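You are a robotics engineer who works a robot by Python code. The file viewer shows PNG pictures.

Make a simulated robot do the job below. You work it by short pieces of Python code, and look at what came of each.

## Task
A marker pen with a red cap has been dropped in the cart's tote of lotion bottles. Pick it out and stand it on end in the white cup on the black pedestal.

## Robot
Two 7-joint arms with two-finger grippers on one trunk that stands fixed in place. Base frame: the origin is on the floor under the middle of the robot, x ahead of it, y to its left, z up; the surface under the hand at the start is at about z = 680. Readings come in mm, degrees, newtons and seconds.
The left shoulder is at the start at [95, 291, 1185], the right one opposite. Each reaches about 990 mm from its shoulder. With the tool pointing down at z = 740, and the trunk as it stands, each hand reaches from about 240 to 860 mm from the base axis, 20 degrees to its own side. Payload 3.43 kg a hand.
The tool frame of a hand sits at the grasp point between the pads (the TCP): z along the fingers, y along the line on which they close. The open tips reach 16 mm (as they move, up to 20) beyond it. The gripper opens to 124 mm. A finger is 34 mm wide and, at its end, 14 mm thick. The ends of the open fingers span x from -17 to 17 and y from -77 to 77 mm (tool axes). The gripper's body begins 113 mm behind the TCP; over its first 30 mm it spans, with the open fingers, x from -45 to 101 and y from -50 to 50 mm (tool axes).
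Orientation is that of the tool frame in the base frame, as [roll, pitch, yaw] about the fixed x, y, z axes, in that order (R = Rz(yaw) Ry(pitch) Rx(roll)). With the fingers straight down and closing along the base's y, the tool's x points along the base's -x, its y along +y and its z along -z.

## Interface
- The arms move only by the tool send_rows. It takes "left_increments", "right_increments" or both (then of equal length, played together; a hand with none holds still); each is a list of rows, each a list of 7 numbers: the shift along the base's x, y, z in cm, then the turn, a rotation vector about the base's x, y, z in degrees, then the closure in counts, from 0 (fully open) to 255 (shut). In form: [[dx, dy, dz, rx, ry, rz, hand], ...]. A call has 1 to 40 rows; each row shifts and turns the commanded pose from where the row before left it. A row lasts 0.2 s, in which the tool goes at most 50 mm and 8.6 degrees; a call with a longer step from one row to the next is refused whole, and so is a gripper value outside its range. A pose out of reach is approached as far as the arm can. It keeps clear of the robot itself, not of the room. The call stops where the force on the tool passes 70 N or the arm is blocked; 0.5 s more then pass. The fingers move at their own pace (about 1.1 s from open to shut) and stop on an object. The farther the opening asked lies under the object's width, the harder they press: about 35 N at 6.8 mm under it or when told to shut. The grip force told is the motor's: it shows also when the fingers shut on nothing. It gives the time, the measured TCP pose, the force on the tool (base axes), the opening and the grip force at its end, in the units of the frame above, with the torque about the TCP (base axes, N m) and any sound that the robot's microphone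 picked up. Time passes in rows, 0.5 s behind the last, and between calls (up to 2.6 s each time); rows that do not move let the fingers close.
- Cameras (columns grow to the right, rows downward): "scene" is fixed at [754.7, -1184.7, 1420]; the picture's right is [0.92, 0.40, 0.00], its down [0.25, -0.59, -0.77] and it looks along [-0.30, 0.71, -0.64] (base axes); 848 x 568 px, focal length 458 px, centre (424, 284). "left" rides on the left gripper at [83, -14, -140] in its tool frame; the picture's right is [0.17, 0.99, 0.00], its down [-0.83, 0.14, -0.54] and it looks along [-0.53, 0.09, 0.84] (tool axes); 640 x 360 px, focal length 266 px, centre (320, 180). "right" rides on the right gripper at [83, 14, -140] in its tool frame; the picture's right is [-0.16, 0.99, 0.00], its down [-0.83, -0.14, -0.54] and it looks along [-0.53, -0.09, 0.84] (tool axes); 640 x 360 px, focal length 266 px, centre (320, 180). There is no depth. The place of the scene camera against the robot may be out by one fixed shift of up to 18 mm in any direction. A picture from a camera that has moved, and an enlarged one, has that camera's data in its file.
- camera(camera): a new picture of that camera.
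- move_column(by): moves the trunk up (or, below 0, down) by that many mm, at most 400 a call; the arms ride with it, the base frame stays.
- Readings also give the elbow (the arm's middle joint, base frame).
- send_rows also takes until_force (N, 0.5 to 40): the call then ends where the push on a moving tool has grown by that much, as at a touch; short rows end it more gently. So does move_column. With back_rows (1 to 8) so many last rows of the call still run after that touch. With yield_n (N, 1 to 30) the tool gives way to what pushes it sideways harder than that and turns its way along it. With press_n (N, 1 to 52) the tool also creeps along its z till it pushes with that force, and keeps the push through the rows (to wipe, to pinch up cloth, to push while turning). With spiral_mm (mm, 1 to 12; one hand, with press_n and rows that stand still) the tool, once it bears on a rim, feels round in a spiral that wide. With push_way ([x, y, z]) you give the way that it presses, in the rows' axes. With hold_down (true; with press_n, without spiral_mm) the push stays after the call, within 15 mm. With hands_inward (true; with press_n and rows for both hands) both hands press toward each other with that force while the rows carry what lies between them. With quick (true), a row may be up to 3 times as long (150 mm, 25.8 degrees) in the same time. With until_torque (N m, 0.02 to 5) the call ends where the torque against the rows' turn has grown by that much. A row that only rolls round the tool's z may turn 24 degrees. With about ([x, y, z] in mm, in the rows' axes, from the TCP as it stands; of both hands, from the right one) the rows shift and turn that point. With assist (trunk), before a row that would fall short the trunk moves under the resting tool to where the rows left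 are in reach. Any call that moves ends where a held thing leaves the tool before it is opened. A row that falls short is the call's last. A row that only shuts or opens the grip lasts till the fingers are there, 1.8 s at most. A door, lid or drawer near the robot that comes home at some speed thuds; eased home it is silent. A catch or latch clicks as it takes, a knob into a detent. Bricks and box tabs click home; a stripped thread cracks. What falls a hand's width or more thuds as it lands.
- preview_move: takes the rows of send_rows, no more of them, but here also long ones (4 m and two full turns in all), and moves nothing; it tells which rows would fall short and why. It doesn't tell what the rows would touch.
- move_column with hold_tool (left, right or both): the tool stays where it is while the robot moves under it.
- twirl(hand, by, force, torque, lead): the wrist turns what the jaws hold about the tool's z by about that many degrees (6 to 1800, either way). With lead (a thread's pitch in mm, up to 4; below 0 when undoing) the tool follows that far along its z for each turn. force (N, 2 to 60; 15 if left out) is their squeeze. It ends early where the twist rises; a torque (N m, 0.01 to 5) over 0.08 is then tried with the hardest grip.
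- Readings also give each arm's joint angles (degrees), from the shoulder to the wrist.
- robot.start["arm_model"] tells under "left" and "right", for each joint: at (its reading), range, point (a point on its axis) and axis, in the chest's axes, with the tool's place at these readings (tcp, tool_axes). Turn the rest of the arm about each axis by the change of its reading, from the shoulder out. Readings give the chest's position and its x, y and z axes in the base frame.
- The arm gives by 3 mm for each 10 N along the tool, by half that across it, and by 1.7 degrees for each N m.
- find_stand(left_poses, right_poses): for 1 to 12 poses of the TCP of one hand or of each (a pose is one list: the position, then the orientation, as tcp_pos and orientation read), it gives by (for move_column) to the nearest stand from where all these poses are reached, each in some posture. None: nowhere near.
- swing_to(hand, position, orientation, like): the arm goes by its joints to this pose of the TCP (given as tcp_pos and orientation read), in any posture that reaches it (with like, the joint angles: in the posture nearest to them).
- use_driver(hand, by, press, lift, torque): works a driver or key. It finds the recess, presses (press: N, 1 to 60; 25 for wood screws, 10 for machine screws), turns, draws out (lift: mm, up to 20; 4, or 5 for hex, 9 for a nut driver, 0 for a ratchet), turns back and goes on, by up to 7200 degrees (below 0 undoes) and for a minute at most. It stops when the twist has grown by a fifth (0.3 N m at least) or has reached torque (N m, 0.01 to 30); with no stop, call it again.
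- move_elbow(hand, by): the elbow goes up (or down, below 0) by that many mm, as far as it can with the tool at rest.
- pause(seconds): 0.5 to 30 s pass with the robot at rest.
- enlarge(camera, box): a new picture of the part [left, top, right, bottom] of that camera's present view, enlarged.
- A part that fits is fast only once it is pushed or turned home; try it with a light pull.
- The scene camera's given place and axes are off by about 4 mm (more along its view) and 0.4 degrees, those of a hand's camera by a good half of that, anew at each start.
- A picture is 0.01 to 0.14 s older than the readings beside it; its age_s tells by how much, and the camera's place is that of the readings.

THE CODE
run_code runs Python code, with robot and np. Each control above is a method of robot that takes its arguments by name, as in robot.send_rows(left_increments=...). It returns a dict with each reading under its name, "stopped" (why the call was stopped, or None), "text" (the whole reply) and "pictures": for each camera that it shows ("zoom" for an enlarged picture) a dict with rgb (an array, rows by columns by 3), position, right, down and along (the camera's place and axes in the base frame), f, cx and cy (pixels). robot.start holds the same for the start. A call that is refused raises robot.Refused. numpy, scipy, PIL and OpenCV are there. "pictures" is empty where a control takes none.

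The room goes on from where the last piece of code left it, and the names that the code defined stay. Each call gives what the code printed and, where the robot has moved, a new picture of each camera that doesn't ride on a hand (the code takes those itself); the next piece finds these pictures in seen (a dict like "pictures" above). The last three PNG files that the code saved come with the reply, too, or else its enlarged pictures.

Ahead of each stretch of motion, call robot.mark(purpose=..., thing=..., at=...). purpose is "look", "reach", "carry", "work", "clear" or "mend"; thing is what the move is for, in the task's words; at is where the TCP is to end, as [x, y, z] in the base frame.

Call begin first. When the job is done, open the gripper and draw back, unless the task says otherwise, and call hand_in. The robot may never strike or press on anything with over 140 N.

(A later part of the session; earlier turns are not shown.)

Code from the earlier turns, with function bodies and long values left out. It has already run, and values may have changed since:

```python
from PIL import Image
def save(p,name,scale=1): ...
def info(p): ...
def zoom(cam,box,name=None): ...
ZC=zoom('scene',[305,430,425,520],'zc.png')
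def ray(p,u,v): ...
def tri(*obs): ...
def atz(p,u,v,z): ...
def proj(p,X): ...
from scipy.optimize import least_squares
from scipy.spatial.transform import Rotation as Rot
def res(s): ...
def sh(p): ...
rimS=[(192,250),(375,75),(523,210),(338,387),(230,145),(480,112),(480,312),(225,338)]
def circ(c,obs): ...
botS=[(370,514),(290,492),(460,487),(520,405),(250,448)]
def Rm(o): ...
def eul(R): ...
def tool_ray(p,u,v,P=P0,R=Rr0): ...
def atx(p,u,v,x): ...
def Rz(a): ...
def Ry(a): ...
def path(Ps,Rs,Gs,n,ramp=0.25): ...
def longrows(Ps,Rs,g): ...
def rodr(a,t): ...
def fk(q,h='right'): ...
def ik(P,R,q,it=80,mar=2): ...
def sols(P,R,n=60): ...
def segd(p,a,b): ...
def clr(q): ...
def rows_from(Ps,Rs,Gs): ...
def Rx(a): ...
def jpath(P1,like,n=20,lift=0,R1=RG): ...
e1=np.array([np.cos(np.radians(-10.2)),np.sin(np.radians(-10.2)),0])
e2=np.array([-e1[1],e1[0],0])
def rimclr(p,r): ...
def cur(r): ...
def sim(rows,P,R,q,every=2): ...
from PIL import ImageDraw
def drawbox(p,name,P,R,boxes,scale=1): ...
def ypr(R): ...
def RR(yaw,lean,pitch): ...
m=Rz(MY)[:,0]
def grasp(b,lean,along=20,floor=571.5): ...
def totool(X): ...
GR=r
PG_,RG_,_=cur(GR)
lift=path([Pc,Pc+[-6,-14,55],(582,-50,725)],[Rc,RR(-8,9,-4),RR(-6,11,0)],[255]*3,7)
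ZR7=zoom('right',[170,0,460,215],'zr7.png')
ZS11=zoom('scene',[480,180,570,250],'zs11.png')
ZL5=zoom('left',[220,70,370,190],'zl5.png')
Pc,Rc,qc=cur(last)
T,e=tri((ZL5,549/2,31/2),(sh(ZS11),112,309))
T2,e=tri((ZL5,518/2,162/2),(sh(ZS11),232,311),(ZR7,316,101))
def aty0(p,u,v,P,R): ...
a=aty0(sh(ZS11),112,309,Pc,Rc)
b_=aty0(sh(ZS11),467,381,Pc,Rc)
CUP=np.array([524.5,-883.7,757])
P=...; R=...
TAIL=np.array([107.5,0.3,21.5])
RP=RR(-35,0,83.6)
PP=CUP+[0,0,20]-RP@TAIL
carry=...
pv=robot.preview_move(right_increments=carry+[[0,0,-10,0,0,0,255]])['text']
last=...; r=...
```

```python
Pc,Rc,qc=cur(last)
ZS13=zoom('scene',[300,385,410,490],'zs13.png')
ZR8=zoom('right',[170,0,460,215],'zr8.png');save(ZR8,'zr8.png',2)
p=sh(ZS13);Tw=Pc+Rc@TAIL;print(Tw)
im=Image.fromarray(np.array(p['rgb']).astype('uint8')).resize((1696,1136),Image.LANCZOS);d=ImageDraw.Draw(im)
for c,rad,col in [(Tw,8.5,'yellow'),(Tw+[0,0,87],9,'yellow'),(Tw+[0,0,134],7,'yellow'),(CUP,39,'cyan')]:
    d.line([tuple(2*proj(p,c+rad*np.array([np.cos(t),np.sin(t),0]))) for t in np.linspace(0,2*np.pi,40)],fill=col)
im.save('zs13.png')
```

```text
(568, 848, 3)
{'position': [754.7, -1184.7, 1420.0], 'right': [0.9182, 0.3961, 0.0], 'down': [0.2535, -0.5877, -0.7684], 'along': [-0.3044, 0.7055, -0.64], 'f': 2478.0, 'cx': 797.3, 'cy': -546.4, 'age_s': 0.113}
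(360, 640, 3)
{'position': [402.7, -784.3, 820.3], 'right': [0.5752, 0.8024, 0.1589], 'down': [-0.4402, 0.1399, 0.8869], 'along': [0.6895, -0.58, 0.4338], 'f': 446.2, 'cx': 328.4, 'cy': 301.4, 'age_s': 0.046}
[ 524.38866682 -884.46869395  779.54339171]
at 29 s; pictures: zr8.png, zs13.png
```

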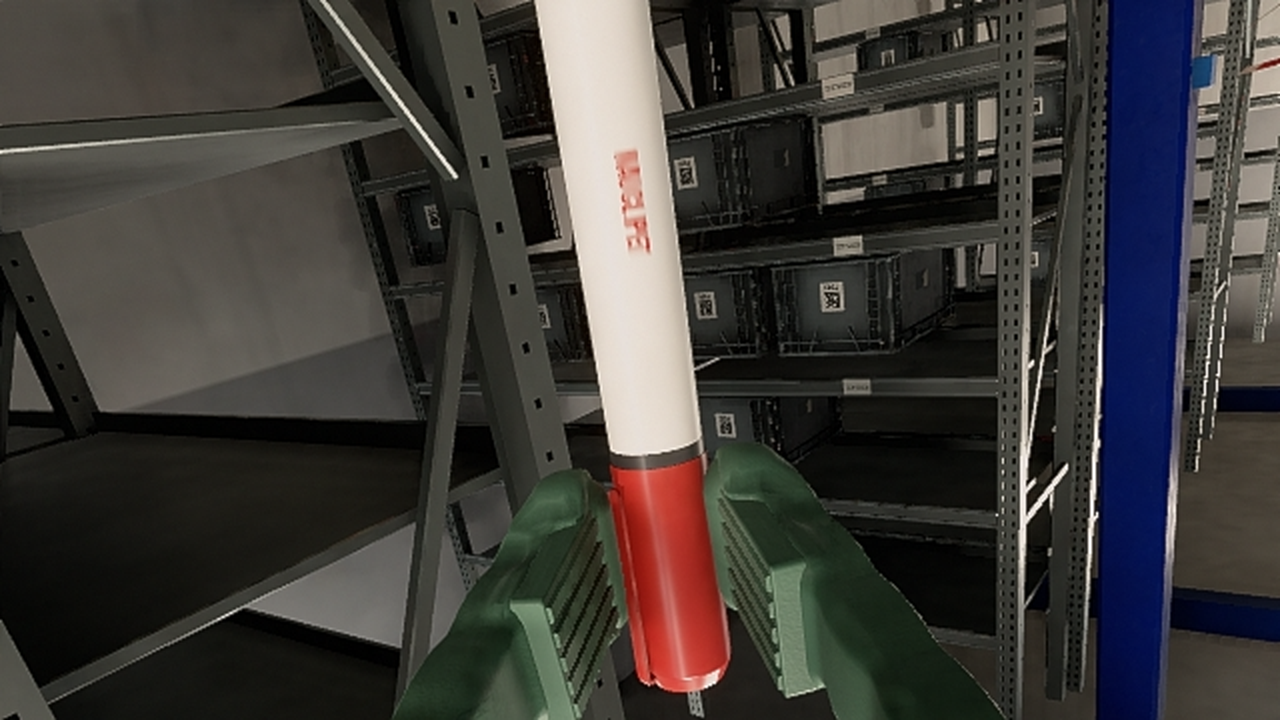

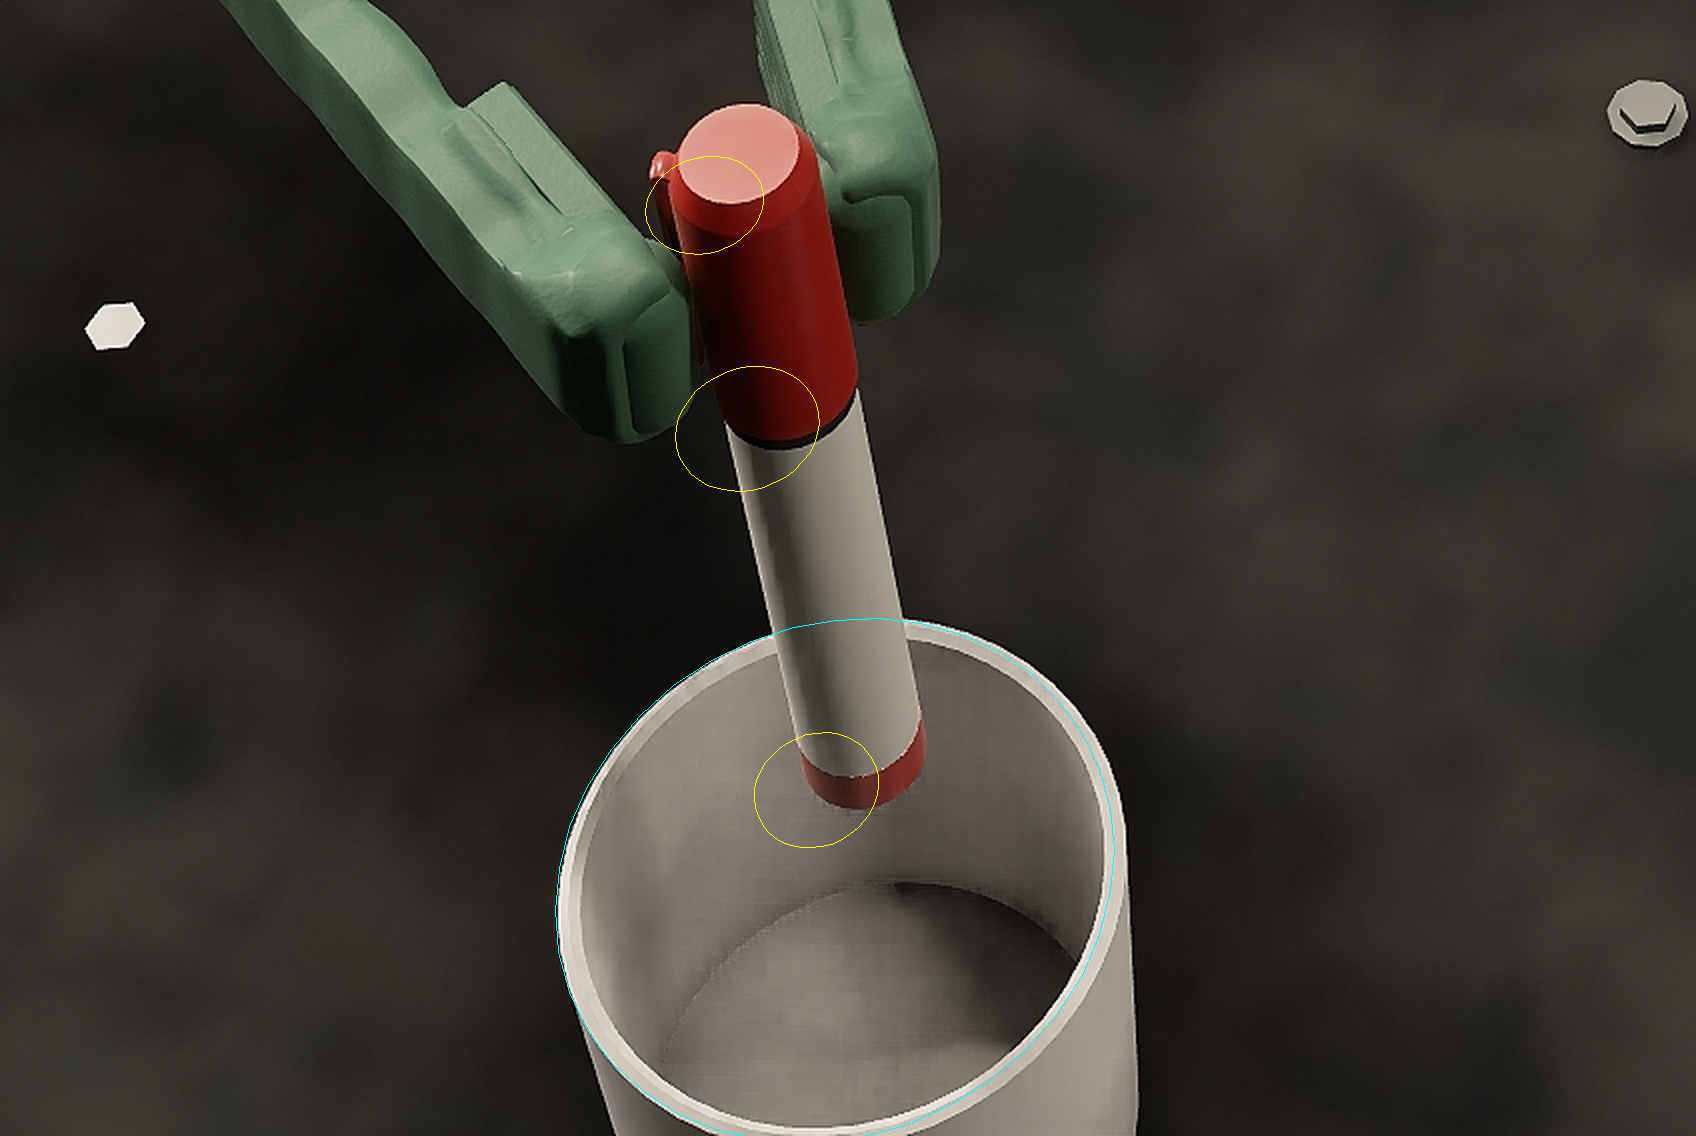

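```python
def plane(p,l1,l2):
    ns=[]
    for (a,b) in (l1,l2):
        n=np.cross(ray(p,a[0]/2,a[1]/2)[1],ray(p,b[0]/2,b[1]/2)[1]);ns.append(n/np.linalg.norm(n))
    n=ns[0]+ns[1];return n/np.linalg.norm(n)
nS=plane(ZS13,((726,425),(800,748)),((860,400),(921,705)))
nH=plane(ZR8,((536,0),(610,450)),((650,0),(702,438)))
ax=np.cross(nS,nH);ax/=np.linalg.norm(ax)*np.sign(ax[2]);print('axis',ax,np.degrees(np.arcsin(nS[2])),np.degrees(np.arcsin(nH[2])),Rc.T@-ax)
# cup wall as the vertical reference in the scene camera
nC=plane(ZC,((2*205,2*315),(2*242,2*432)),((2*524,2*235),(2*530,2*345)));print('cup tilt in scene',np.degrees(np.arcsin(nC[2])))
o,dd=ray(sh(ZS13),739/2,153/2);top=Tw+ax*134;off=(top-o)-dd*((top-o)@dd);print('off',off)
pc=dict(sh(ZC));pc['position']=pc['position']+off
for zr in (757,753,750):
    s=least_squares(lambda c:circ([c[0],c[1],zr,c[2]],[(pc,rimS)]),[524,-884,39]);
    s2=least_squares(lambda z:circ([s.x[0],s.x[1],z[0],s.x[2]],[(pc,botS)]),[690]);print(zr,s.x,s2.x)
print('camera lowest above tail',min((Rc@(np.array(c)-TAIL))[2] for c in [(101,14,-140),(105,14,-155)]))
```

```text
axis [-0.00005652 -0.02858225  0.99959144] -1.0693562808676416 -1.2941808187472674 [0.99466807 0.03017837 0.09861388]
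cup tilt in scene 0.263138727005667
off [-2.02459615 -9.31072513 -4.49896619]
757 [ 524.7363941  -894.58105734   39.24932599] [691.72992379]
753 [ 523.28080382 -892.83237432   39.48948329] [687.33055248]
750 [ 522.18911111 -891.52086205   39.66960127] [684.03102456]
camera lowest above tail 22.645557833194815
at 29 s; pictures: none, as the robot has not moved
```

```python
Rn=Rot.from_rotvec(np.cross(ax,[0,0,1])).as_matrix()@Rc
TAIL=np.array([107.5,2.0,21.5])
Pn=np.array([524,-889.5,698])-Rn@TAIL;print(Pn)
Pm=np.array([Pn[0],Pn[1],Pc[2]-40])
rws=path([Pc,Pm,Pn],[Rc,Rn,Rn],[255]*3,7,ramp=0.4)
robot.mark(purpose='carry',thing='marker pen with the red cap',at=[float(Pn[0].round()),float(Pn[1].round()),794.])
r=robot.send_rows(right_increments=rws);last=r
print(r['stopped'],r['right_tcp_pos'],r['right_wrist_force'],r['right_torque'])
if not r['stopped'] and np.linalg.norm(r['right_wrist_force'])<2.5:
    r=robot.send_rows(right_increments=[[0,0,-0.2,0,0,0,255]]*3+[[0,0,-0.12,0,0,0,255]]*12,until_force=2.5);last=r;print(r['text'])
ZS14=zoom('scene',[250,350,430,520],'zs14.png')
R9=robot.camera(camera='right')['pictures']['right'];save(R9,'r9.png',2)
```

```text
[ 515.85272446 -882.30993468  807.10740058]
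max step 1.63 0.66
None [515.7, -881.6, 806.8] [0.7, -0.1, 0.0] [-0.02, -0.02, -0.01]
t: 33.7
left_tcp_pos: [429.8, 44.1, 1151.3]
left_orientation: [180.0, 0.0, -179.9]
left_wrist_force: [0.1, 0.1, -0.1]
left_torque: [0.01, 0.03, 0.04]
left_width: 124.0
left_gripper_force: 0.0
left_joint angles: [169.3, 10.4, -91.9, 106.4, -82.2, 44.6, -171.6]
left_elbow: [367.5, 327.8, 1457.3]
right_tcp_pos: [516.1, -882.9, 790.2]
right_orientation: [-164.8, 84.0, 160.3]
right_wrist_force: [0.3, -0.1, 0.6]
right_torque: [-0.01, -0.01, -0.01]
right_width: 18.3
right_gripper_force: 33.0
right_joint angles: [81.0, 76.1, -125.0, 67.0, 59.4, -37.0, 109.4]
right_elbow: [169.4, -660.3, 1092.4]
right joints allow a turn about the tool's z of: [60.0, -280.0]
trunk travel left (down, up): [-337.0, 253.0]
chest position: [78.7, 0.3, 1196.8]
chest axes: [[0.8296, 0.0, -0.5583], [0.0, 1.0, -0.0001], [0.5583, 0.0001, 0.8296]]
stopped in row 14 (right hand): the force on the tool changed by as much as was asked; the commanded pose now lies on the row's line, as far along as the tool got
(568, 848, 3)
{'position': [754.7, -1184.7, 1420.0], 'right': [0.9182, 0.3961, 0.0], 'down': [0.2535, -0.5877, -0.7684], 'along': [-0.3044, 0.7055, -0.64], 'f': 1530.5, 'cx': 704.7, 'cy': -220.5, 'age_s': 0.091}
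at 34 s; pictures: scene, zs14.png, r9.png
```

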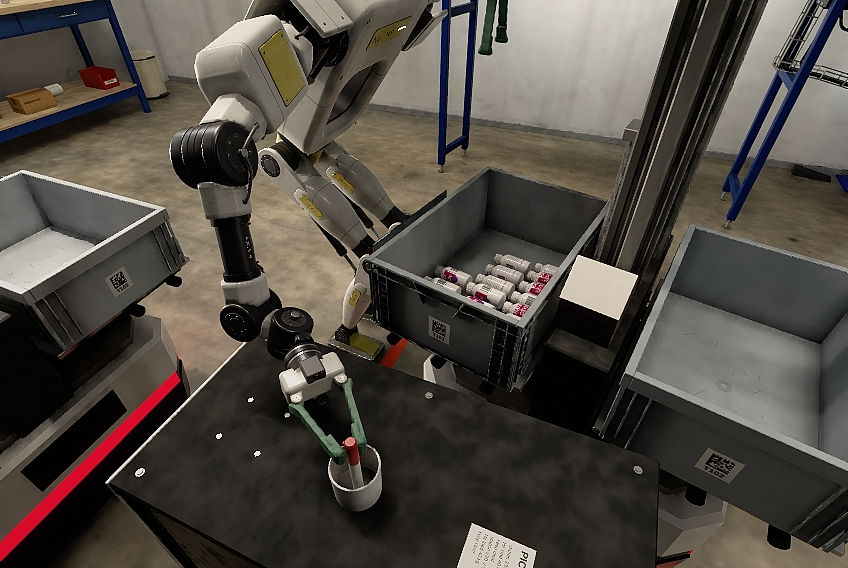

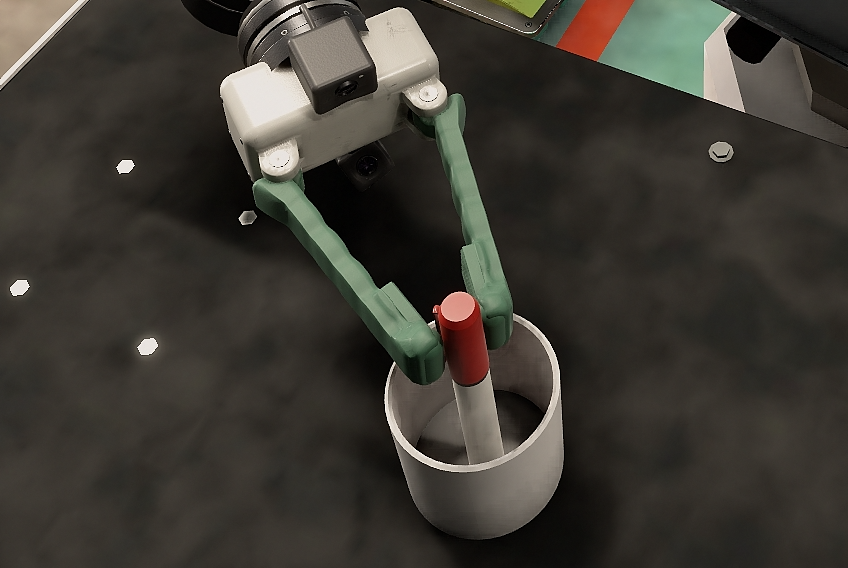

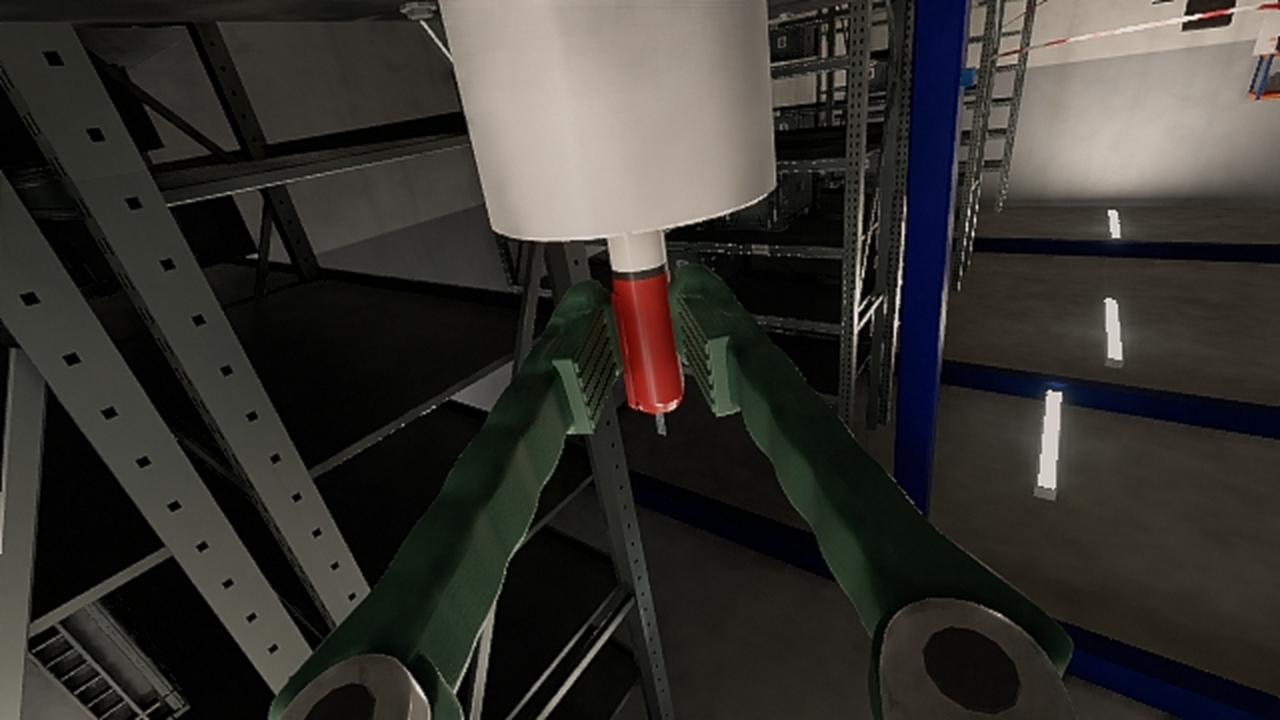

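```python
Pc,Rc,qc=cur(last)
u=Rz(-35)[:,0];PE=Pc-u*85+[0,0,110]
robot.mark(purpose='clear',thing='marker pen with the red cap',at=[float(x) for x in PE.round()])
r=robot.send_rows(right_increments=[[0,0,0,0,0,0,g] for g in (225,218,211,200,180,155)]);last=r
print(r['stopped'],r['right_tcp_pos'],r['right_wrist_force'],r['right_width'],r['text'].splitlines()[-2:])
ZS15=zoom('scene',[250,350,430,520],'zs15.png')
R10=robot.camera(camera='right')['pictures']['right'];save(R10,'r10.png',2)
out=path([Pc,Pc-u*45+[0,0,35],PE],[Rc]*3,[155,90,0],8,ramp=0.4)
print(robot.preview_move(right_increments=out)['text'])
```

```text
None [516.0, -882.8, 790.1] [-0.4, 0.3, 0.8] 48.4 ['chest position: [78.7, 0.2, 1196.8]', 'chest axes: [[0.8296, 0.0, -0.5583], [0.0, 1.0, 0.0], [0.5583, 0.0, 0.8296]]']
(568, 848, 3)
{'position': [754.7, -1184.7, 1420.0], 'right': [0.9182, 0.3961, 0.0], 'down': [0.2535, -0.5877, -0.7684], 'along': [-0.3044, 0.7055, -0.64], 'f': 1530.5, 'cx': 704.7, 'cy': -220.5, 'age_s': 0.109}
max step 2.44 0.0
every row is in reach
at 36 s; pictures: scene, zs15.png, r10.png
```

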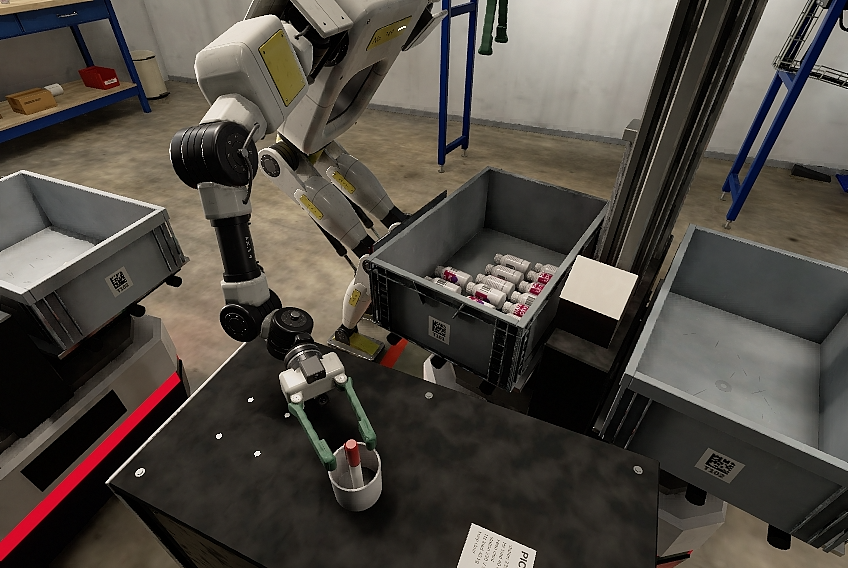

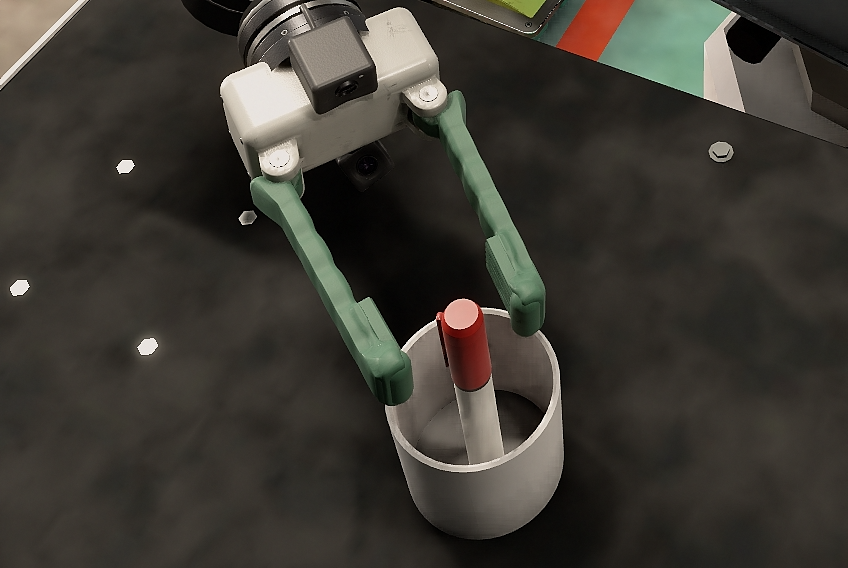

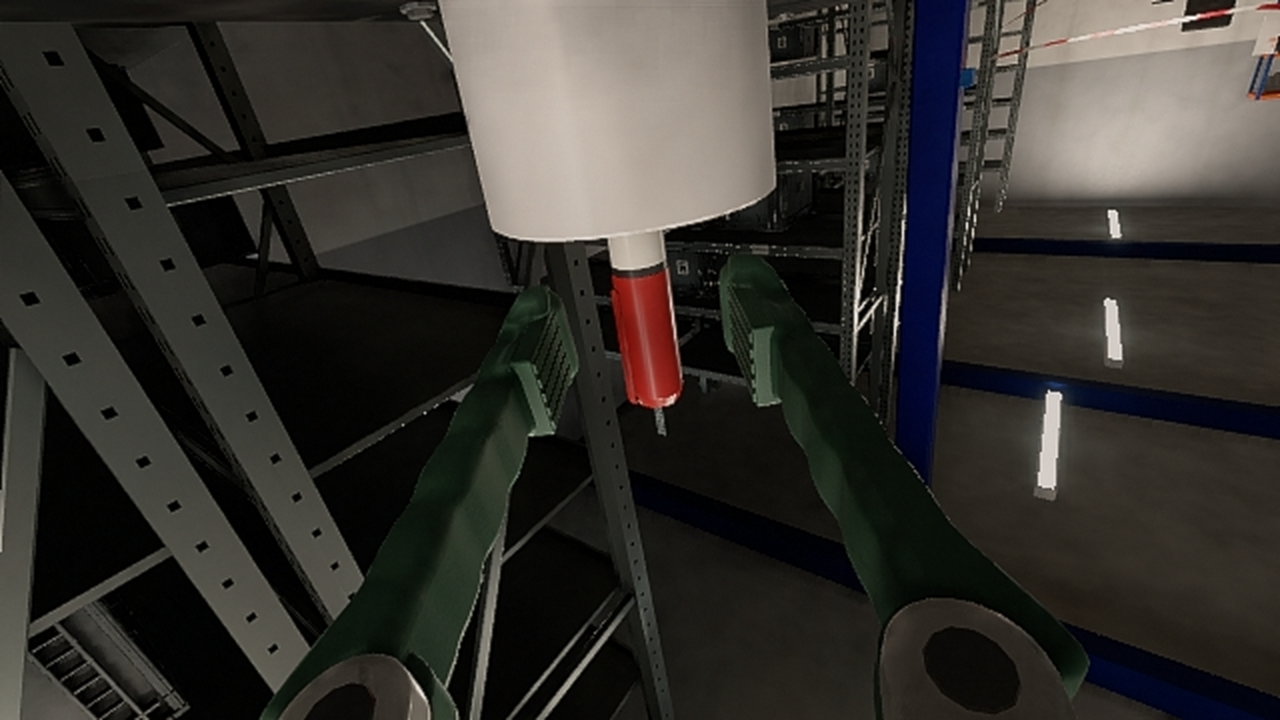

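```python
r=robot.send_rows(right_increments=out);last=r
print(r['stopped'],r['right_tcp_pos'],r['right_wrist_force'],r['right_width'],r['text'].splitlines()[-1:])
ZS16=zoom('scene',[250,350,430,520],'zs16.png')
ZS17=zoom('scene',[340,130,700,400],'zs17.png')
L9=robot.camera(camera='left')['pictures']['left'];save(L9,'l9.png',2)
```

```text
None [446.0, -832.0, 898.6] [-0.3, -0.4, 0.3] 124.1 ['chest axes: [[0.8297, -0.0001, -0.5583], [0.0, 1.0, -0.0001], [0.5583, 0.0001, 0.8297]]']
(568, 848, 3)
{'position': [754.7, -1184.7, 1420.0], 'right': [0.9182, 0.3961, 0.0], 'down': [0.2535, -0.5877, -0.7684], 'along': [-0.3044, 0.7055, -0.64], 'f': 1530.5, 'cx': 704.7, 'cy': -220.5, 'age_s': 0.116}
(568, 848, 3)
{'position': [754.7, -1184.7, 1420.0], 'right': [0.9182, 0.3961, 0.0], 'down': [0.2535, -0.5877, -0.7684], 'along': [-0.3044, 0.7055, -0.64], 'f': 963.7, 'cx': 222.0, 'cy': 324.0, 'age_s': 0.116}
at 38 s; pictures: scene, zs16.png, zs17.png, l9.png
```

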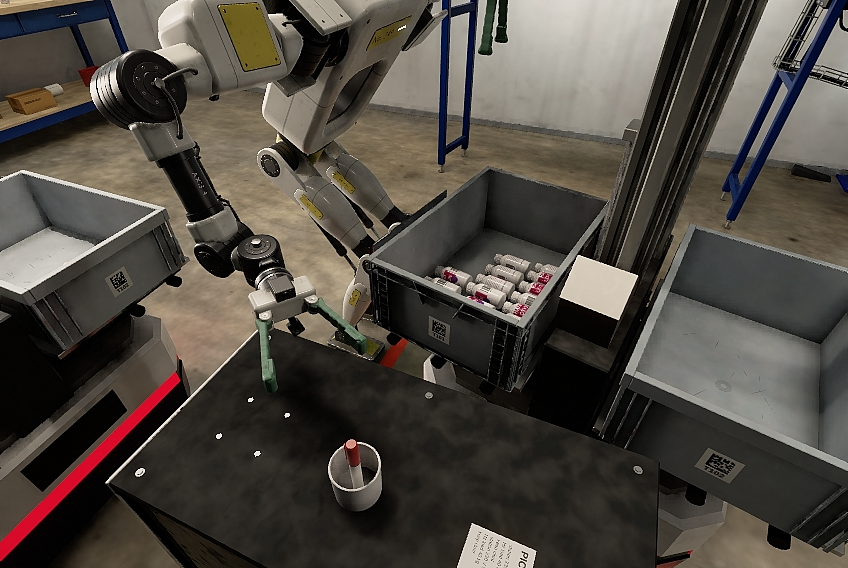

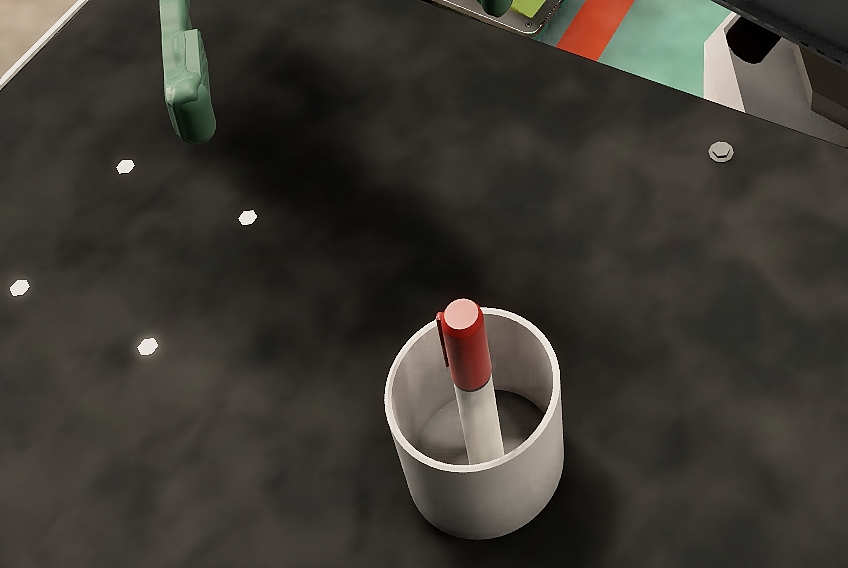

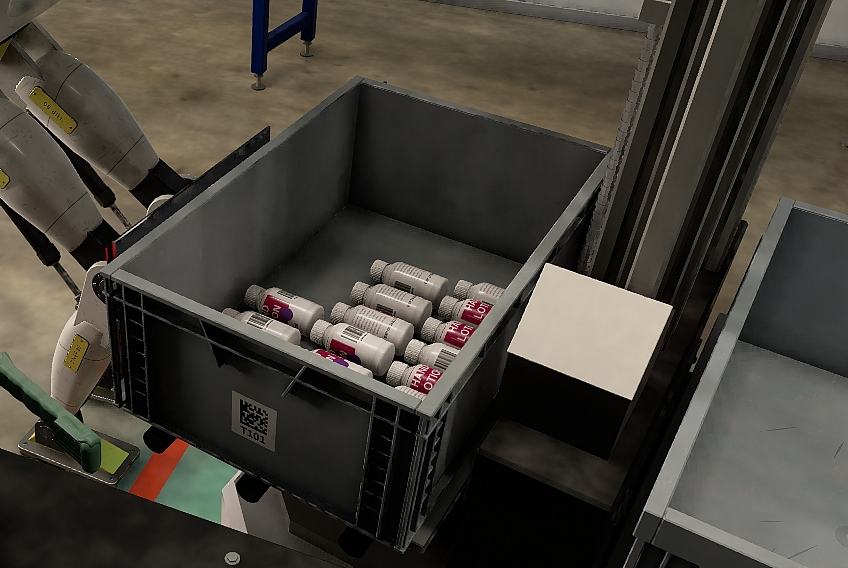

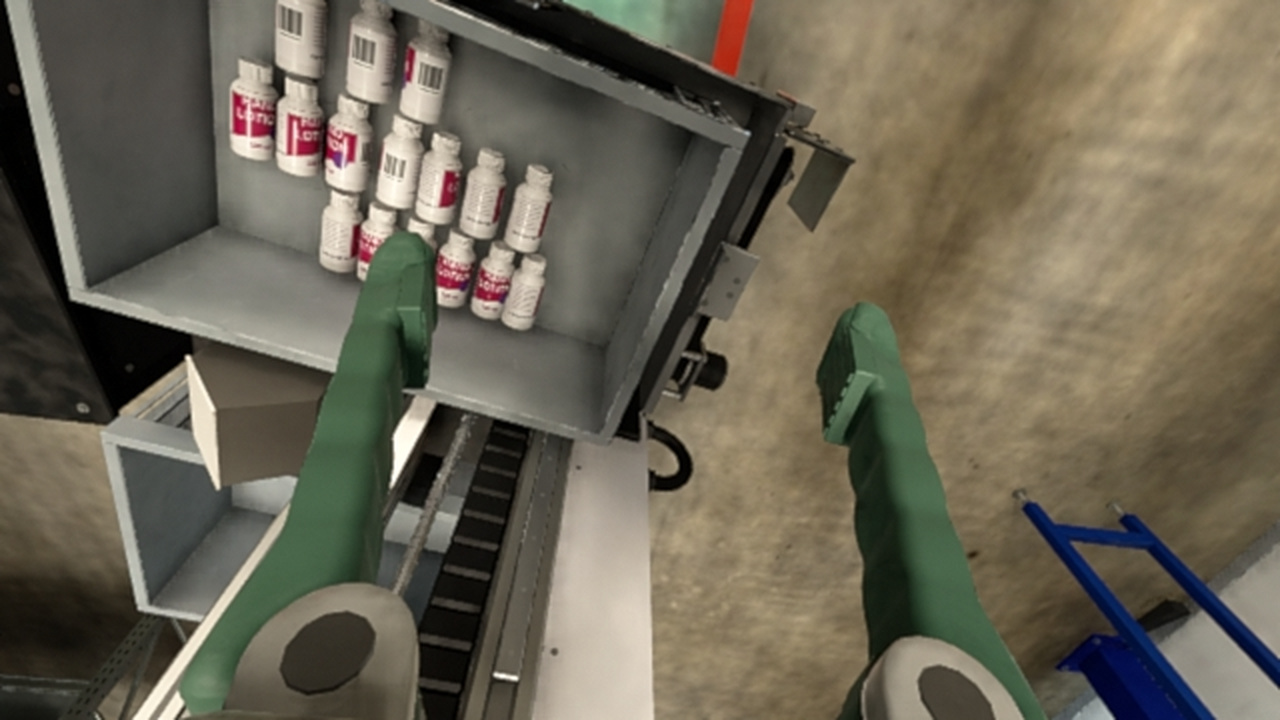

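Request:
hand_in()

```text
Handed in.
```

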